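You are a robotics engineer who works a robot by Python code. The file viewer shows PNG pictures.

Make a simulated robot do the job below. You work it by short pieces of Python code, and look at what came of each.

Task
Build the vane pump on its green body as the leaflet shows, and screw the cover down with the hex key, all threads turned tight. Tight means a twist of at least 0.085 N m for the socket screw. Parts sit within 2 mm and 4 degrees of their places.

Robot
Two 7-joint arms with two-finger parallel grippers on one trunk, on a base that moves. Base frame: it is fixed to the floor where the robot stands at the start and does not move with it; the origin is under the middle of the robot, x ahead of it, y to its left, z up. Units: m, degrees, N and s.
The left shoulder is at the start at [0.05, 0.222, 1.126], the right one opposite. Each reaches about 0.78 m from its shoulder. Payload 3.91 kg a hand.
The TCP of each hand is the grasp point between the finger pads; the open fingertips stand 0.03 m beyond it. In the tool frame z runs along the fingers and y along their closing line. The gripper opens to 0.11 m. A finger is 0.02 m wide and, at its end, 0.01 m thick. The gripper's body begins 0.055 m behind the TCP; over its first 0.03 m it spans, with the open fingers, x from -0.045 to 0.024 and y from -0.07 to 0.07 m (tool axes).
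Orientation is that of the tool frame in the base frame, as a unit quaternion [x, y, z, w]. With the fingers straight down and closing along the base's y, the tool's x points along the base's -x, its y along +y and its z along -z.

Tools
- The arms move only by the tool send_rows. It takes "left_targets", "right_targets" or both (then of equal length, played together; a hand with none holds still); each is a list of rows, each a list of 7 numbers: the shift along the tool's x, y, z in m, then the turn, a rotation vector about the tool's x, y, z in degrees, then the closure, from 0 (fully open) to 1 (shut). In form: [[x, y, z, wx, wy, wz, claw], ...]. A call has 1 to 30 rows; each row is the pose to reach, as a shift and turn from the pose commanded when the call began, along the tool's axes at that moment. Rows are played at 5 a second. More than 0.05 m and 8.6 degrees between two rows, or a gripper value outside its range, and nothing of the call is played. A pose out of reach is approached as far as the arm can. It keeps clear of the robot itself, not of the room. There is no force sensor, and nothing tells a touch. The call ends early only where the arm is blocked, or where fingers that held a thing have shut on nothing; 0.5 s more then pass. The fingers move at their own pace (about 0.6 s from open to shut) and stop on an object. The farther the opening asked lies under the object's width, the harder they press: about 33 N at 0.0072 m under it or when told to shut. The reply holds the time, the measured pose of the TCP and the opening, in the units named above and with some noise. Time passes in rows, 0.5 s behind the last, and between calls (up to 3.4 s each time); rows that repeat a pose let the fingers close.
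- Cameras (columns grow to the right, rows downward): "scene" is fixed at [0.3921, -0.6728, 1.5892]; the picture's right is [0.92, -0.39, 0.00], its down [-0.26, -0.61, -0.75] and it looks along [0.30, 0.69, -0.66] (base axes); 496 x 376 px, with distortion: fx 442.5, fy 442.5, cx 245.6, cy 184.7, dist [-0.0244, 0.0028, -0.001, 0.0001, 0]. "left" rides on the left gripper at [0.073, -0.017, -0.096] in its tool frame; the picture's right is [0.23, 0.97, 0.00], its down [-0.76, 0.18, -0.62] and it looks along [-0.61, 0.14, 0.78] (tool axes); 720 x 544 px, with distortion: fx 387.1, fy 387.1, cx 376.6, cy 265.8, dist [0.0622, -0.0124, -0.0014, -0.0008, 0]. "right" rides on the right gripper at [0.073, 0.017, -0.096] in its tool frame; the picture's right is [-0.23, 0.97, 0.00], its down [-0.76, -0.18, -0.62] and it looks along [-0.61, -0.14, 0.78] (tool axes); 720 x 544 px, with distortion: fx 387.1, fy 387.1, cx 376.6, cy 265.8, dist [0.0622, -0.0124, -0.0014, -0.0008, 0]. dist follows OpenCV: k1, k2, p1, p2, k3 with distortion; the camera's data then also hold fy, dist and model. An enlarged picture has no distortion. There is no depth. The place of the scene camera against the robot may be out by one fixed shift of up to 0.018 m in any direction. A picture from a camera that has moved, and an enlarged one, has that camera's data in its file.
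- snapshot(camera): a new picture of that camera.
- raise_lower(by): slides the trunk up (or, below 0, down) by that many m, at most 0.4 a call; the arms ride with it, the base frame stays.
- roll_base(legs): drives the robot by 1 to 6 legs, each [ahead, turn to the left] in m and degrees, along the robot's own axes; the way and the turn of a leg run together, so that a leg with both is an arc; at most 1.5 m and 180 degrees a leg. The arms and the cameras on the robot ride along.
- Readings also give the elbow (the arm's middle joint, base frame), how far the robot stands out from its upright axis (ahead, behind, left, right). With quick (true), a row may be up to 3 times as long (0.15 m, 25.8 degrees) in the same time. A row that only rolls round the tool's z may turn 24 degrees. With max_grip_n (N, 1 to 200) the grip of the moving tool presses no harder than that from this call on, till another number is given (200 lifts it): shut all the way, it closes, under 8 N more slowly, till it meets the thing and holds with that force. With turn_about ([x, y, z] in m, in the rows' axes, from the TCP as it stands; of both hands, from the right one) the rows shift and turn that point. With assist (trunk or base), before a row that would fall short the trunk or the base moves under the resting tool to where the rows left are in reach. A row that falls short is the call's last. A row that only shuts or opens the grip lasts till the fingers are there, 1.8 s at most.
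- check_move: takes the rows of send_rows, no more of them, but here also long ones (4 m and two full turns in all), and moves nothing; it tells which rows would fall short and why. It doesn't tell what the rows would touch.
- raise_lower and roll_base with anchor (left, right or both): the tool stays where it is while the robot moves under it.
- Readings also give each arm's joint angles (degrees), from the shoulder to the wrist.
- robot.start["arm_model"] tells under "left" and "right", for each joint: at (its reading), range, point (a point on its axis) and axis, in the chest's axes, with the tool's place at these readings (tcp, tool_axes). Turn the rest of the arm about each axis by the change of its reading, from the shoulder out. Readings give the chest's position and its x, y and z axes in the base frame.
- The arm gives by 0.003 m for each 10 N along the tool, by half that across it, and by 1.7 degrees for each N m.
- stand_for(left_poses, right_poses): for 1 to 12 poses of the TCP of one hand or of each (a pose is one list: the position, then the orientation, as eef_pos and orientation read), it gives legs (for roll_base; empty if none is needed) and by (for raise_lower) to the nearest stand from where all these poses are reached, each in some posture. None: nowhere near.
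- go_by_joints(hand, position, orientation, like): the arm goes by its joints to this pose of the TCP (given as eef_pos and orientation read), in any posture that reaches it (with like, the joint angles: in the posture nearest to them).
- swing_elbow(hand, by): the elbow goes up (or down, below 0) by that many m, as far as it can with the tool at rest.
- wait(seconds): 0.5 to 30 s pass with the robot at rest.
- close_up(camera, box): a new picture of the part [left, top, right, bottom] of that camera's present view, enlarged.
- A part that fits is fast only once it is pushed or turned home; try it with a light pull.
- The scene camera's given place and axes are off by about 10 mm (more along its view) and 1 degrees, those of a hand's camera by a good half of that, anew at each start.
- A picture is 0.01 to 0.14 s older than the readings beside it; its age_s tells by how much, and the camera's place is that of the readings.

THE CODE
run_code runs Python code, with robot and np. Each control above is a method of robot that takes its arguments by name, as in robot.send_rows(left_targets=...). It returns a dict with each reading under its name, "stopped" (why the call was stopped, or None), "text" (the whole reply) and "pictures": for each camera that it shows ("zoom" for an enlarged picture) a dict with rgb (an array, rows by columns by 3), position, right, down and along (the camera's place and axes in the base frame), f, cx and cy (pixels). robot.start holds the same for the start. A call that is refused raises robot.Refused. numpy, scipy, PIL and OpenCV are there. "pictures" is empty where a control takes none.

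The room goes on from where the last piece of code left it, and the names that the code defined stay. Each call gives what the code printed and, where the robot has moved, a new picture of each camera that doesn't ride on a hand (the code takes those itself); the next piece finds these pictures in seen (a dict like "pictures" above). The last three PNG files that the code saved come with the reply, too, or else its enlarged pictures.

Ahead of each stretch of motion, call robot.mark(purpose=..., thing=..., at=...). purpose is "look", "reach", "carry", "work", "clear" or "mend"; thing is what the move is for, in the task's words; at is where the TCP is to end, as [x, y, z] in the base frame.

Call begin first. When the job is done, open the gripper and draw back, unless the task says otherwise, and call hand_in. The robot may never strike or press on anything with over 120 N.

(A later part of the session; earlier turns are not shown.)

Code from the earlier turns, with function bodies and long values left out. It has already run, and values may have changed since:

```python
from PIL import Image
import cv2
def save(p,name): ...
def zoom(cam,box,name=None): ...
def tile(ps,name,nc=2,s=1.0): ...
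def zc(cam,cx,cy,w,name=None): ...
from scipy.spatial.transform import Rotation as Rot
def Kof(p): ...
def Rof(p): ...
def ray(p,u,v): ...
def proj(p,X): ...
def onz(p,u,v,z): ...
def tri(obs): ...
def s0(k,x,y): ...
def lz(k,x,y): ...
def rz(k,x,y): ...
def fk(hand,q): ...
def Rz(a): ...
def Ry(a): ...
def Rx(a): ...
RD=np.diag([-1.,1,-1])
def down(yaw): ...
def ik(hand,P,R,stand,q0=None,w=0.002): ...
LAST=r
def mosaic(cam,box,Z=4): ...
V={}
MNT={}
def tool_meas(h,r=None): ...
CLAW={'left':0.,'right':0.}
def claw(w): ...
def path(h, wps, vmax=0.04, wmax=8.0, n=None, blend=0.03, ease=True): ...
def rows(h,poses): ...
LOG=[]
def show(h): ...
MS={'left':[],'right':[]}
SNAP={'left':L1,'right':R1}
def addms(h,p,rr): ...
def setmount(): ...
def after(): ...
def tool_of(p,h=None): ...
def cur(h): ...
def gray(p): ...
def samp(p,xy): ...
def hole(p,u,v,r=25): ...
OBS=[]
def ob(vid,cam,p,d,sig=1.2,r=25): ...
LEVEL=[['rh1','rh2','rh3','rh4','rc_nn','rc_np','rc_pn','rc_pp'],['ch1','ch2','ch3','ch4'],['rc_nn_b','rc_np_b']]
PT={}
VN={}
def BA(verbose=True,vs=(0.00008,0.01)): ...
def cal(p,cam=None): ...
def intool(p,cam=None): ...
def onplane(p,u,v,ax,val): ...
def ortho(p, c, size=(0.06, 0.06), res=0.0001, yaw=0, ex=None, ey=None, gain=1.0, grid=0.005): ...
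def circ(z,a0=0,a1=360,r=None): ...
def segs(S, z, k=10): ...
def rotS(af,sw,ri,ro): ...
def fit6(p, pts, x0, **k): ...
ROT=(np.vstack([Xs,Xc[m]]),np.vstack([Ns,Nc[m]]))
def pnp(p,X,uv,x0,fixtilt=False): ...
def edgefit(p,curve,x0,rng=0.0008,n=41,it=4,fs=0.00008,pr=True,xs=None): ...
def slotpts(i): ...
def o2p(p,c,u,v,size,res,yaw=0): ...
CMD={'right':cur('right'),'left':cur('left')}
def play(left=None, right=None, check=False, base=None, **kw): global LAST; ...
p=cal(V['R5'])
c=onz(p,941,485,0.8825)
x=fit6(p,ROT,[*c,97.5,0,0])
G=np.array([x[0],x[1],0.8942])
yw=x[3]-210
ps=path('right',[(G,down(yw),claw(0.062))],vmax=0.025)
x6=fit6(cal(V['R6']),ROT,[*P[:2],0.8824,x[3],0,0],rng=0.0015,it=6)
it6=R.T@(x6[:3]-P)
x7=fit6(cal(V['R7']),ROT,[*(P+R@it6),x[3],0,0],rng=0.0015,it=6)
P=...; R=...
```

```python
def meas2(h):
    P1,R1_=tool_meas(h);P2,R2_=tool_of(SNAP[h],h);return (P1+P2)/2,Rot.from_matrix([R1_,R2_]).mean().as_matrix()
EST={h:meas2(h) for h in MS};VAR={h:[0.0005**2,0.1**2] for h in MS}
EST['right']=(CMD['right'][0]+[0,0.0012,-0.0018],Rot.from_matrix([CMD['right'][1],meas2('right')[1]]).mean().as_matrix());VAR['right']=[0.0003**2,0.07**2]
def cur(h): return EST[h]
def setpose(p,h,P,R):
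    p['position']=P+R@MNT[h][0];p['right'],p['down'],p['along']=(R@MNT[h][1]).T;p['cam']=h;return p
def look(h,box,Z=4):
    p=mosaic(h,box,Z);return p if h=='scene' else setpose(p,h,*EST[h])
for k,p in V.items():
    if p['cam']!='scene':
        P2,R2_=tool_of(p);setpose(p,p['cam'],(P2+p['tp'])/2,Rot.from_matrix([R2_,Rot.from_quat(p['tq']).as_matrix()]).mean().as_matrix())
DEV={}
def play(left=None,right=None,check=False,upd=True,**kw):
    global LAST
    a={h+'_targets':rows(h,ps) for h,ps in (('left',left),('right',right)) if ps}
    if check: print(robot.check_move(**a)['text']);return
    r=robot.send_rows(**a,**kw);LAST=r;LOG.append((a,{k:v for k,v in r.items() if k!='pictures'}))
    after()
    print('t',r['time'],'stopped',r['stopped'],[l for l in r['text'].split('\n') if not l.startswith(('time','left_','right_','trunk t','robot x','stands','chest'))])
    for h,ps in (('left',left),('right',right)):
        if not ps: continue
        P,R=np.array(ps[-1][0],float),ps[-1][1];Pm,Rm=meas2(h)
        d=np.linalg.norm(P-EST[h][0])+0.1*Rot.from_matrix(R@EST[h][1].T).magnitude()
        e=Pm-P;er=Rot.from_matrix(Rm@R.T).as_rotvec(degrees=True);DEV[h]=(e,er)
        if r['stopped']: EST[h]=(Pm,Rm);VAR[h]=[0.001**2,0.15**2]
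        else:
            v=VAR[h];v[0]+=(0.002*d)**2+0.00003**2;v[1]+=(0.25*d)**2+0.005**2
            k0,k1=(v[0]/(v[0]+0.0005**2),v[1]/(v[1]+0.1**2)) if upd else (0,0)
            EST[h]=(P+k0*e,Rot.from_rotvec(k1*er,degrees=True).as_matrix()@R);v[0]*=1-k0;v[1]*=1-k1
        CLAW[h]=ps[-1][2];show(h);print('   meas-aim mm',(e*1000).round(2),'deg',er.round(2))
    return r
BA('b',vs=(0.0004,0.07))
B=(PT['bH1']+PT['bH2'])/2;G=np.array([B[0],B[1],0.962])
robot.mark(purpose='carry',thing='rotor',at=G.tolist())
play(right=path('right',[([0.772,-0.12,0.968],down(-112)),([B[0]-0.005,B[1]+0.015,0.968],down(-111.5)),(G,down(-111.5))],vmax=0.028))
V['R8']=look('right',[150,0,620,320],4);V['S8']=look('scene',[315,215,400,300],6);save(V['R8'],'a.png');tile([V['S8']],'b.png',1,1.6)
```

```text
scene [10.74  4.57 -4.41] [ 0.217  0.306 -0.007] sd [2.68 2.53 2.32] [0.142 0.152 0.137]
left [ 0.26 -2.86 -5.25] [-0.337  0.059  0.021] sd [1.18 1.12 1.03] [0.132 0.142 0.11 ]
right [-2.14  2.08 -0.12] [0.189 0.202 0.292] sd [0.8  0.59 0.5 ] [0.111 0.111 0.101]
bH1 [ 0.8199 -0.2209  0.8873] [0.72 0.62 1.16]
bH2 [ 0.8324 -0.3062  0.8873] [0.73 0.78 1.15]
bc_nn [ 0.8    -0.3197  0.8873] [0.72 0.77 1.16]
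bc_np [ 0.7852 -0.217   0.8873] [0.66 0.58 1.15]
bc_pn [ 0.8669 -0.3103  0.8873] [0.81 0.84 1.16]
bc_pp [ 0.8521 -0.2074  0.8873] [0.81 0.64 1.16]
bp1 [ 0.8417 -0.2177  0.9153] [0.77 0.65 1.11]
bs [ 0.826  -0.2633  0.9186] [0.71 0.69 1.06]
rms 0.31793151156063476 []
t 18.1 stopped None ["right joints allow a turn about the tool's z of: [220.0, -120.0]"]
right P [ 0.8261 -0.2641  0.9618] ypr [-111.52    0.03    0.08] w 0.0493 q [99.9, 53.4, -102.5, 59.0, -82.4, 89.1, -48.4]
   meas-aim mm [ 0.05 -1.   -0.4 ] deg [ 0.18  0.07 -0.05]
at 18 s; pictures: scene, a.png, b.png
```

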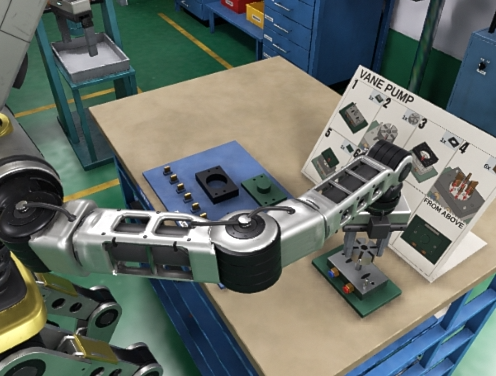

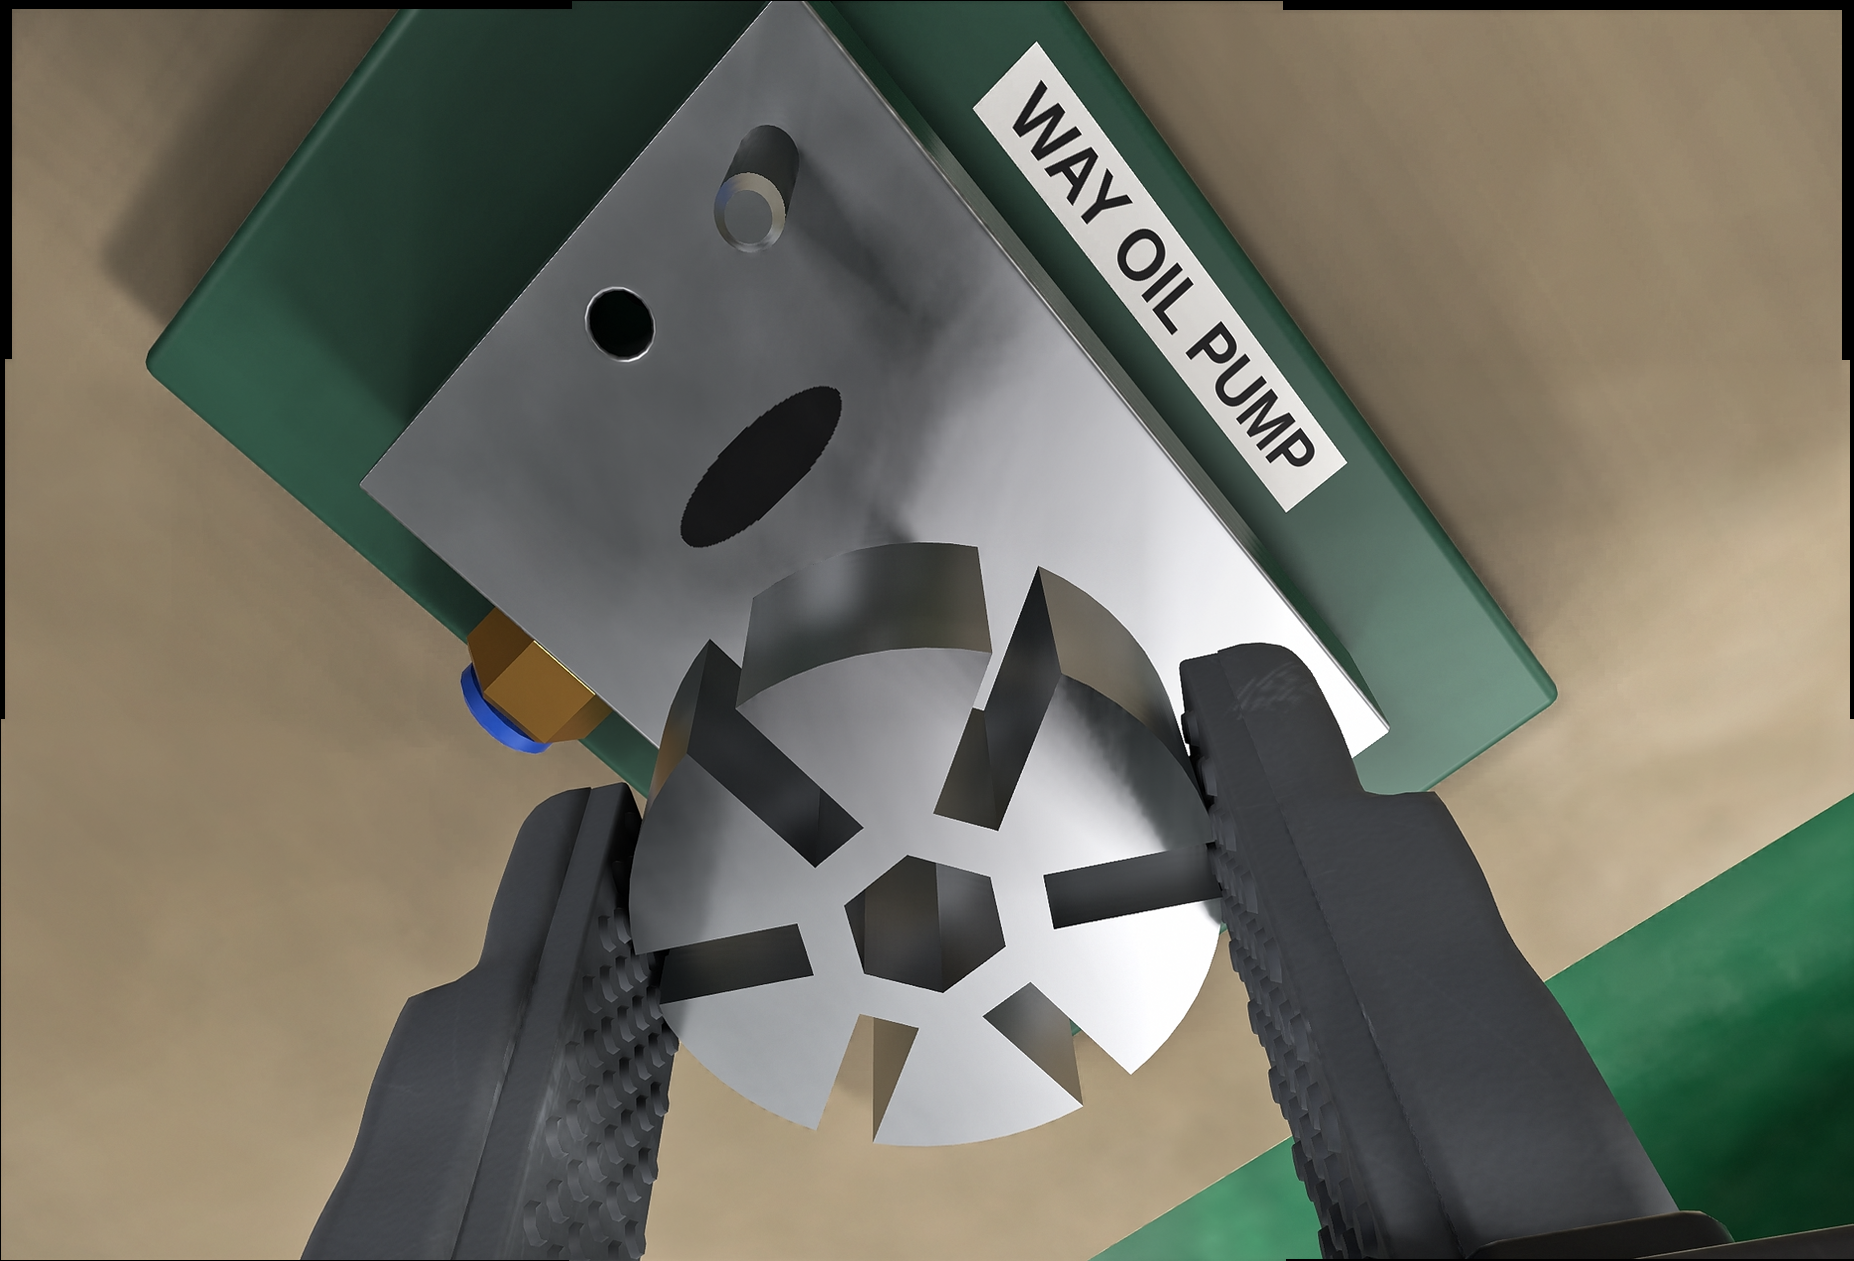

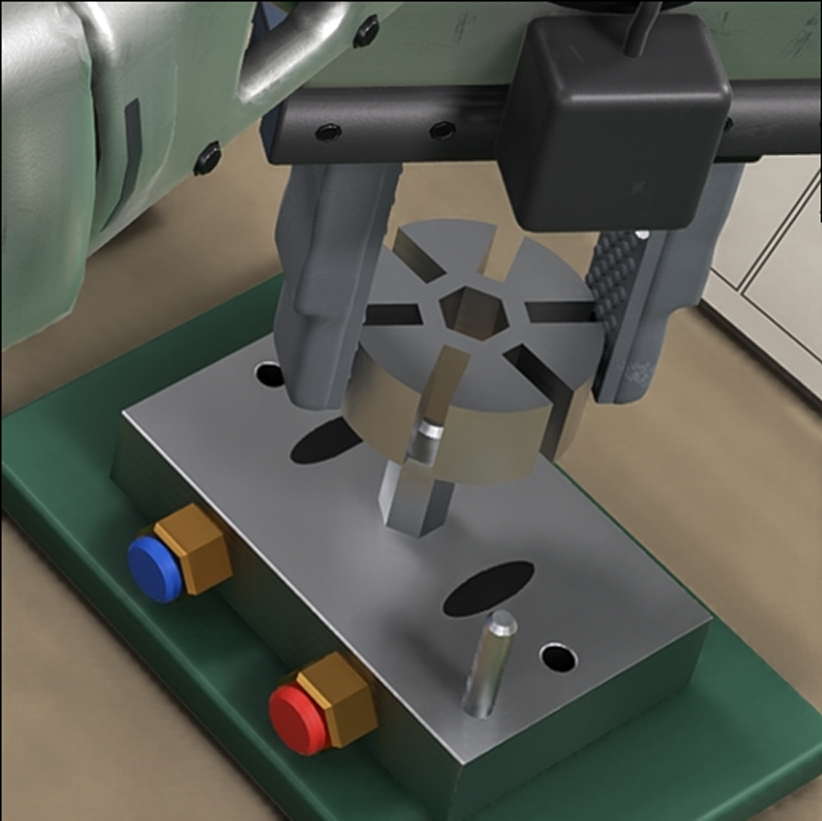

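```python
ob('R4','right',V['R4b'],dict(bl1=(756,240),bl2=(832,224),bl3=(855,629),bl4=(789,641)))
ob('R8','right',V['R8'],dict(bl1=(973,108),bl2=(1037,42),bl3=(1347,463),bl4=(1286,512),bH1=(619.5,324.5),bp1=(749,216),bc_np=(359,485),bc_pn=(1390,729)))
LEVEL.append(['bl1','bl2','bl3','bl4'])
P,R=cur('right');x8=fit6(cal(V['R8']),ROT,[*(P+R@it6),98,0,0],rng=0.001,it=6);print('in tool',R.T@(x8[:3]-P))
xs8=fit6(cal(V['S8']),ROT,x8,rng=0.001,it=1)
u,v=proj(cal(V['R8']),x8[:3])[0];ob('R8','right',V['R8'],dict(held8=(u,v)),sig=0.6)
cs_=edgefit(cal(V['S8']),segs(lambda x:rotS(.01235,.0054,.01063,.02),x8[2]),[x8[0],x8[1],98],rng=0.0018,it=6)
u,v=proj(cal(V['S8']),[*cs_[:2],x8[2]])[0];print(u*1.6,v*1.6);ob('S','scene',V['S8'],dict(held8=(u,v)),sig=0.5)
BA(('b','held'),vs=(0.0004,0.07));print(VN['R8'])
B=(PT['bH1']+PT['bH2'])/2;d=PT['bH1']-PT['bH2'];byaw=np.degrees(np.arctan2(d[1],d[0]))-90;print(B,byaw)
def calv(p,vid):
    o=cal(p);R=Rof(o).T;o['position']=o['position']+R@VN[vid][:3];o['right'],o['down'],o['along']=(R@Rot.from_rotvec(VN[vid][3:]).as_matrix()).T;return o
fit6(calv(V['R8'],'R8'),ROT,x8)
tile([ortho(calv(V['R4b'],'R4'),B,(.03,.03),5e-5,yaw=byaw,gain=1.5),ortho(cal(V['S1']),B,(.03,.03),5e-5,yaw=byaw)],'a.png')
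```

```text
fit [ 0.82587 -0.26451  0.94951 98.17823  0.21227 -0.07128] med res mm 0.048
in tool [-0.0005 -0.0001  0.0123]
fit [ 0.82399 -0.26744  0.95433 98.19906  0.13729 -0.78224] med res mm 0.123
fit [ 0.82784 -0.26415 98.07349] med res mm 0.039
473.2493109700904 312.6850336259013
scene [ 9.79  5.43 -2.88] [0.252 0.36  0.006] sd [2.38 2.47 2.02] [0.138 0.136 0.119]
left [ 0.29 -2.91 -4.76] [-0.337  0.031  0.053] sd [1.16 1.1  1.  ] [0.128 0.137 0.105]
right [-1.73  2.2  -0.03] [0.238 0.14  0.306] sd [0.75 0.57 0.49] [0.098 0.101 0.095]
bH1 [ 0.8197 -0.2205  0.8866] [0.63 0.55 0.85]
bH2 [ 0.8321 -0.3057  0.8866] [0.62 0.68 0.85]
bc_nn [ 0.7998 -0.3192  0.8866] [0.63 0.68 0.85]
bc_np [ 0.7851 -0.2166  0.8866] [0.57 0.52 0.85]
bc_pn [ 0.8667 -0.3097  0.8866] [0.68 0.73 0.85]
bc_pp [ 0.8519 -0.207   0.8866] [0.71 0.58 0.85]
bl1 [ 0.8598 -0.228   0.8645] [0.71 0.61 1.05]
bl2 [ 0.8687 -0.2268  0.8645] [0.73 0.62 1.05]
bl3 [ 0.8772 -0.2863  0.8645] [0.72 0.75 1.05]
bl4 [ 0.8684 -0.2875  0.8645] [0.69 0.75 1.05]
bp1 [ 0.8416 -0.2173  0.9147] [0.68 0.57 0.82]
bs [ 0.8258 -0.2629  0.9179] [0.62 0.61 0.8 ]
held8 [ 0.8265 -0.2647  0.9504] [0.63 0.6  0.68]
rms 0.32532787080375364 []
[ 0.0004  0.0003 -0.0002 -0.0003  0.0003  0.0004]
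[ 0.8259 -0.2631  0.8866] 8.29367586341587
fit [ 0.82636 -0.26504  0.94985 98.12187  0.20089 -0.03852] med res mm 0.048
at 18 s; pictures: a.png
```

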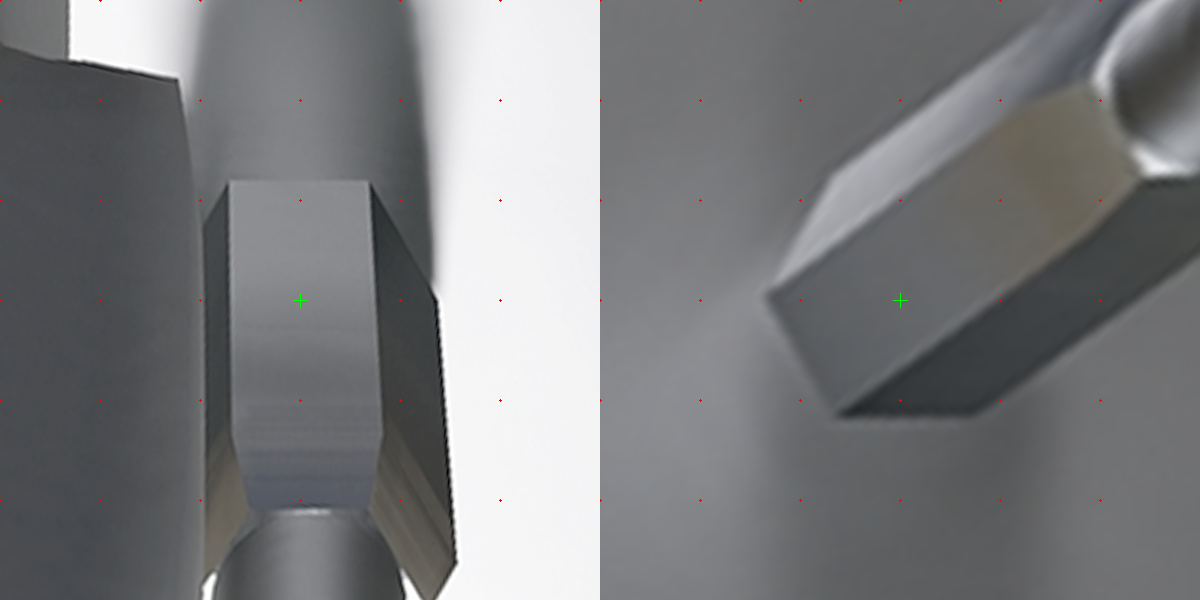

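```python
def poly(pts,k=25):
    X=[];N=[];pts=np.array(pts,float)
    for a,b in zip(pts,np.roll(pts,-1,0)):
        t=np.linspace(.05,.95,k)[:,None];d=(b-a)/np.linalg.norm(b-a);X.append(a+t*(b-a));N.append(np.tile([d[1],-d[0],0],(k,1)))
    return np.vstack(X),np.vstack(N)
def rect(a,b,z,k=25): return poly([[a,b,z],[-a,b,z],[-a,-b,z],[a,-b,z]],k)
def ell(x,y,z,a,b=None,k=40):
    b=b or a;t=np.linspace(0,2*np.pi,k,endpoint=False);N=np.c_[np.cos(t)/a,np.sin(t)/b,0*t];return np.c_[x+a*np.cos(t),y+b*np.sin(t),z+0*t],N/np.linalg.norm(N,axis=1)[:,None]
def join(*m): return np.vstack([i[0] for i in m]),np.vstack([i[1] for i in m])
def hidden(p,X,boxes):
    # boxes in the tool frame
    P,R=tool_of(p.get('raw',p),p['cam']);o=R.T@(p['position']-P);Y=(X-P)@R;m=np.zeros(len(X),bool)
    for lo,hi in boxes:
        d=Y-o;t0=(np.array(lo)-o)/d;t1=(np.array(hi)-o)/d;a=np.minimum(t0,t1).max(1);b=np.maximum(t0,t1).min(1);m|=(a<b)&(a<1)&(b>0)
    return m
def fingerboxes(w): return [([-.011,w/2,-.06],[.011,w/2+.011,.031]),([-.011,-w/2-.011,-.06],[.011,-w/2,.031]),([-.011,w/2,-.06],[.011,w/2+.016,.005]),([-.011,-w/2-.016,-.06],[.011,-w/2,.005]),([-.045,-.09,-.09],[.025,.09,-.055])]
def C(p):
    o=cal(p);o['raw']=p;return o
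def reg(p,model,x0,boxes=(),tilt=False,fixz=False,**k):
    X,N=model;x0=np.array(x0,float);W=X@Rz(x0[3]).T+x0[:3];uv=proj(p,W);H_,W_=p['rgb'].shape[:2]
    m=(uv[:,0]>25)&(uv[:,1]>25)&(uv[:,0]<W_-25)&(uv[:,1]<H_-25)
    if p['cam']!='scene': m&=~hidden(p,W,fingerboxes(p['w'])+list(boxes))
    X,N=X[m],N[m]
    if tilt: return fit6(p,(X,N),np.r_[x0,0,0][:6],**k)
    if fixz:
        x=edgefit(p,lambda x:(X@Rz(x[2]).T+[x[0],x[1],x0[2]],N@Rz(x[2]).T),x0[[0,1,3]],**k);return np.array([x[0],x[1],x0[2],x[2]])
    return edgefit(p,lambda x:(X@Rz(x[3]).T+x[:3],N@Rz(x[3]).T),x0[:4],**k)
def overlay(p,items,name=None,gain=1):
    im=(255*(p['rgb']/255.)**(1/gain)).astype(np.uint8)
    for (X,N),x in items:
        R=Rot.from_euler('zyx',np.r_[x[3:],0,0][:3],degrees=True).as_matrix()
        for u,v in proj(p,X@R.T+x[:3]):
            if abs(u)<1e4 and abs(v)<1e4: cv2.circle(im,(int(round(u*16)),int(round(v*16))),24,(255,0,0),-1,cv2.LINE_AA,4)
    if name: Image.fromarray(im).save(name)
    return im
LABEL=poly([Rz(-byaw)@(PT['bl%d'%i]-B) for i in(1,2,3,4)])
BODY=join(LABEL,rect(.0338,.0519,0),ell(0,.043,0,.0031))
def nudge(d,dyaw=0,h='right'):
    P,R=cur(h);return P+np.array(d),Rz(dyaw)@R
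def yawof(R): return Rot.from_matrix(R@RD.T).as_euler('zyx',degrees=True)[0]
RB=[([-.026,-.026,.012],[.026,.026,.035])]
xb=reg(C(V['R8']),BODY,[*B,byaw],RB,rng=0.0015,it=5);xr=reg(C(V['R8']),ROT,x8[:4]);print(xb-xr)
P,R=cur('right');Rn=down(yawof(R)+0.15);G=P+[-0.0005,0.0018,-0.019]
robot.mark(purpose='carry',thing='rotor',at=G.tolist())
play(right=[(P+[-0.0005,0.0018,-0.004],Rn,1),(P+[-0.0005,0.0018,-0.012],Rn,1),(G,Rn,1)])
V['R9']=look('right',[150,0,620,320],4);P,R=cur('right')
xb=reg(C(V['R9']),BODY,[*B,byaw],RB,rng=0.0015,it=5);xr=reg(C(V['R9']),ROT,[*(P+R@it6),98.3],rng=0.0012,it=5);print(xb-xr)
overlay(C(V['R9']),[(BODY,xb),(ROT,xr)],'a.png');
```

```text
fit [ 0.82556 -0.26264  0.88647  8.34382] med res mm 0.04
fit [ 0.82606 -0.26469  0.94946 98.1971 ] med res mm 0.043
[ -0.0005   0.0021  -0.063  -89.8533]
t 19.1 stopped None ["right joints allow a turn about the tool's z of: [220.0, -120.0]"]
right P [ 0.8254 -0.2619  0.9423] ypr [-111.42    0.03    0.05] w 0.0493 q [98.6, 53.3, -104.7, 59.7, -81.4, 85.8, -47.8]
   meas-aim mm [-0.67  1.27 -1.41] deg [ 0.17  0.1  -0.17]
fit [ 0.82517 -0.26349  0.8868   8.39796] med res mm 0.036
fit [ 0.82534 -0.26245  0.93002 98.2343 ] med res mm 0.047
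[ -0.0002  -0.001   -0.0432 -89.8363]
at 19 s; pictures: scene, a.png
```

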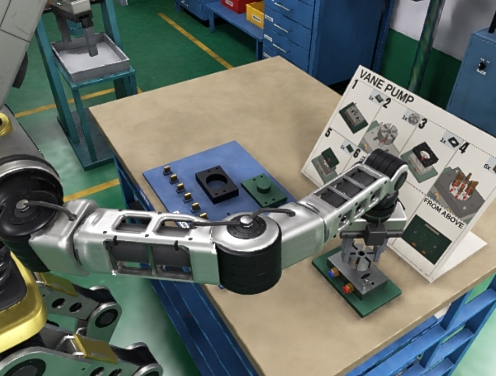

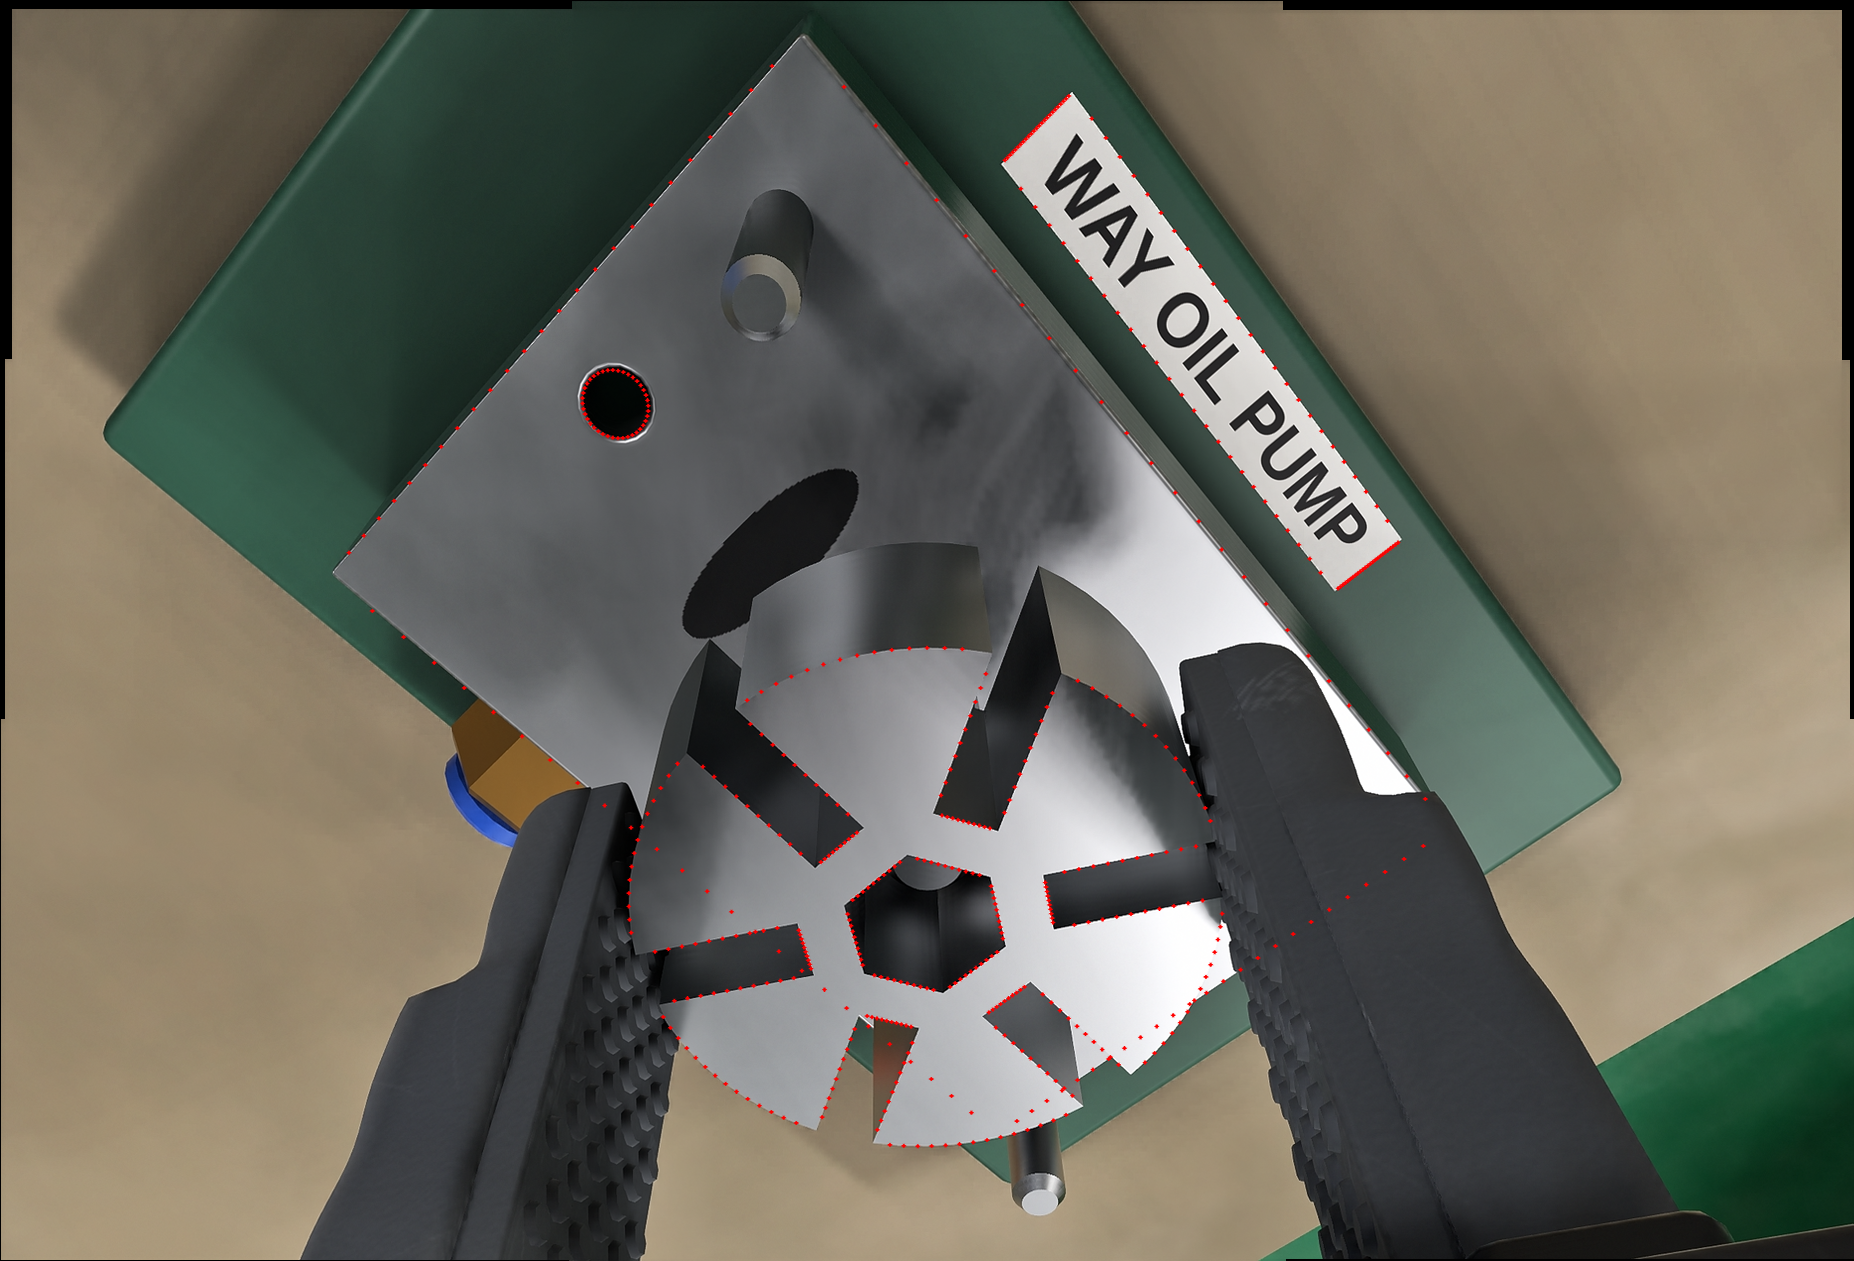

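```python
P,R=cur('right');Rn=down(yawof(R)+0.15);d=np.array([-0.00015,-0.0009,0]);G=P+d+[0,0,-0.0215]
robot.mark(purpose='carry',thing='rotor',at=G.tolist())
play(right=[(P+d+[0,0,-z],Rn,1) for z in(0.002,0.006,0.012,0.018,0.0215)])
V['R10']=look('right',[150,0,620,320],4);P,R=cur('right')
xb=reg(C(V['R10']),BODY,[*B,byaw],RB,rng=0.0015,it=5);xr=reg(C(V['R10']),ROT,[*(P+R@it6),98.3],rng=0.0012,it=5,tilt=True);print(xb-xr[:4],R.T@(xr[:3]-P))
overlay(C(V['R10']),[(BODY,xb),(ROT,xr)],'a.png');
```

```text
t 20.4 stopped None ["right joints allow a turn about the tool's z of: [220.0, -120.0]"]
right P [ 0.8256 -0.2627  0.9211] ypr [-111.32    0.01    0.04] w 0.0493 q [96.1, 53.3, -104.8, 59.5, -81.6, 83.4, -48.1]
   meas-aim mm [1.5  0.35 1.02] deg [ 0.17  0.05 -0.22]
fit [ 0.82554 -0.26278  0.88625  8.50598] med res mm 0.041
fit [ 0.82557 -0.26331  0.90871 98.34078  0.14307 -0.05527] med res mm 0.043
[ -0.       0.0005  -0.0225 -89.8348] [-0.0006  0.0002  0.0124]
at 20 s; pictures: scene, a.png
```

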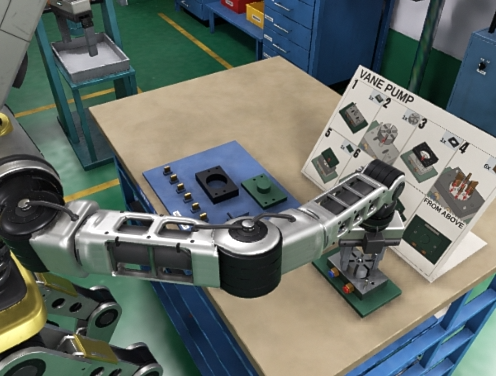

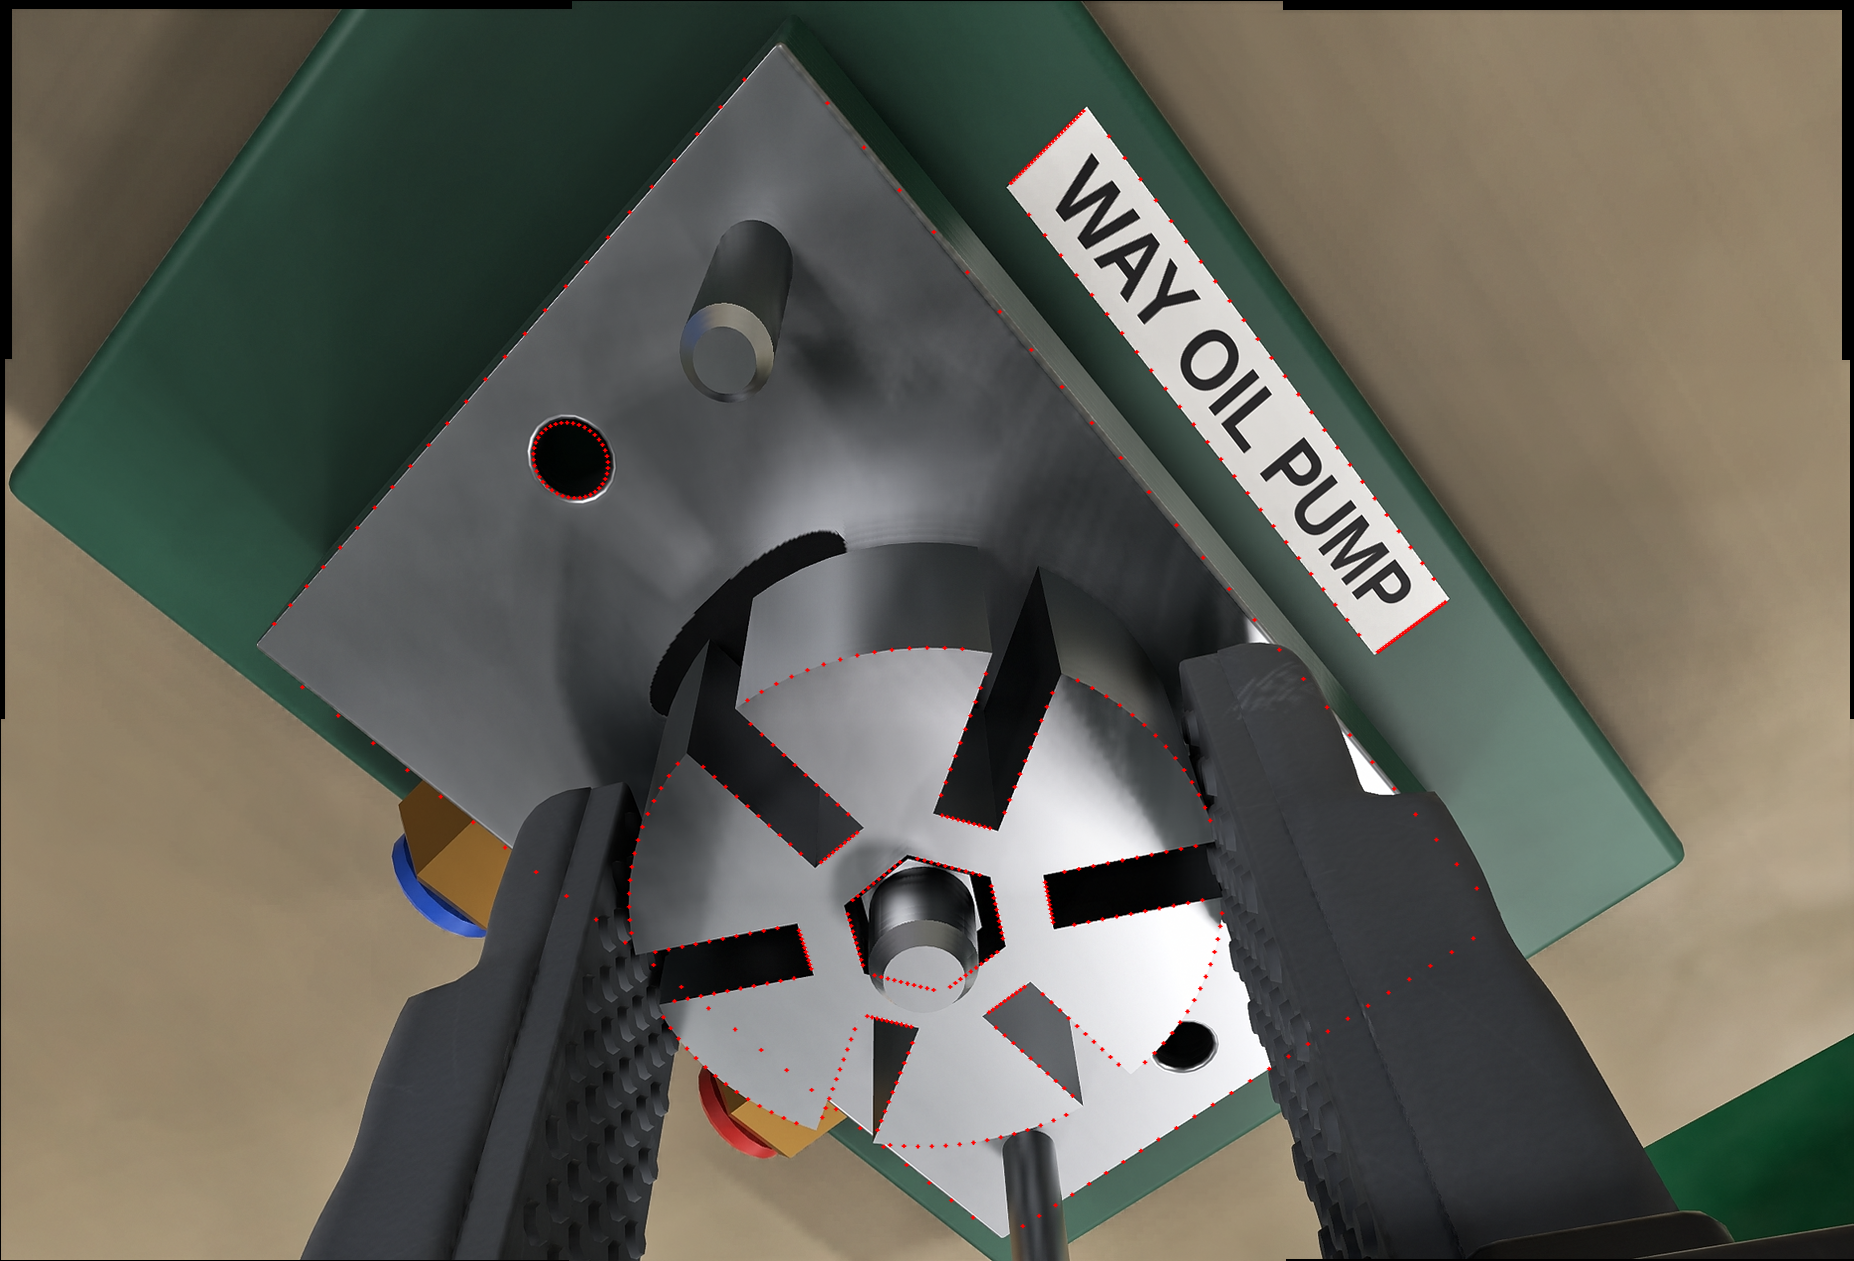

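```python
P,R=cur('right');G=P+[0,0,-0.0022]
robot.mark(purpose='work',thing='rotor',at=G.tolist())
play(right=[(G,R,1)],upd=False)
V['R11']=look('right',[150,0,620,320],4);P,R=cur('right')
xb=reg(C(V['R11']),BODY,[*B,byaw],RB,rng=0.002,it=6);xr=reg(C(V['R11']),ROT,[*(P+R@it6),98.3],rng=0.0012,it=5,tilt=True);print(xb-xr[:4],R.T@(xr[:3]-P))
assert xr[2]-xb[2]<0.0226
robot.mark(purpose='clear',thing='rotor',at=[P[0],P[1],0.97])
play(right=[(P+[0,0,0.001],R,claw(0.062)),(P+[0,0,0.002],R,claw(0.066)),(P+[0,0,0.02],R,claw(0.066)),(P+[0,0.003,0.05],R,claw(0.07))])
V['R12']=look('right',[200,0,580,290],4)
rc=np.mean([PT['rh%d'%i] for i in(1,2,3,4)],0);d=PT['rc_pn']-PT['rc_nn']+PT['rc_pp']-PT['rc_np'];ryaw=np.degrees(np.arctan2(d[1],d[0]));print(rc,ryaw)
G=np.array([rc[0],rc[1],0.935])
robot.mark(purpose='reach',thing='cam ring',at=G.tolist())
play(right=path('right',[([0.675,0.075,0.975],down(-86),claw(0.086)),(G,down(ryaw-90),None,0.03)],vmax=0.045))
V['R13']=look('right',[200,0,580,330],4)
RING=join(rect(.034,.052,0),ell(0,0,0,.0263,.0283,80),*[ell(x,y,0,.00315,k=16) for x,y in[(0,.043),(0,-.043),(.022,.043),(-.022,-.043)]])
xg=reg(C(V['R13']),RING,[*rc,ryaw],rng=0.002,it=6)
overlay(C(V['R13']),[(RING,xg)],'a.png',1.5);save(V['R12'],'b.png')
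```

```text
t 20.9 stopped None ["right joints allow a turn about the tool's z of: [220.0, -120.0]"]
right P [ 0.8256 -0.2627  0.9189] ypr [-111.32    0.01    0.04] w 0.0493 q [96.0, 53.3, -104.8, 59.5, -81.7, 83.1, -48.0]
   meas-aim mm [ 0.86 -0.16  1.21] deg [ 0.09 -0.05 -0.25]
fit [ 0.82543 -0.26279  0.88526  8.5616 ] med res mm 0.037
fit [ 0.82556 -0.2633   0.9065  98.36926  0.11299 -0.14364] med res mm 0.04
[ -0.0001   0.0005  -0.0212 -89.8077] [-0.0006  0.0002  0.0124]
t 22.3 stopped None ["right joints allow a turn about the tool's z of: [220.0, -120.0]"]
right P [ 0.8255 -0.2598  0.9689] ypr [-111.28    0.01    0.03] w 0.0703 q [101.1, 53.3, -103.3, 59.8, -82.1, 89.4, -48.0]
   meas-aim mm [-0.64 -0.72 -0.  ] deg [-0.02 -0.03  0.21]
[0.6638 0.1028 0.8824] 5.881181408681742
t 25.2 stopped None ["right joints allow a turn about the tool's z of: [190.0, -150.0]"]
right P [0.6635 0.1029 0.9345] ypr [-84.08  -0.19  -0.13] w 0.087 q [98.3, 18.9, -101.5, 86.8, -81.9, 81.9, -14.4]
   meas-aim mm [-0.39  0.13 -0.68] deg [-0.22 -0.33  0.07]
fit [0.66394 0.10324 0.88289 5.67142] med res mm 0.03
at 25 s; pictures: scene, a.png, b.png
```

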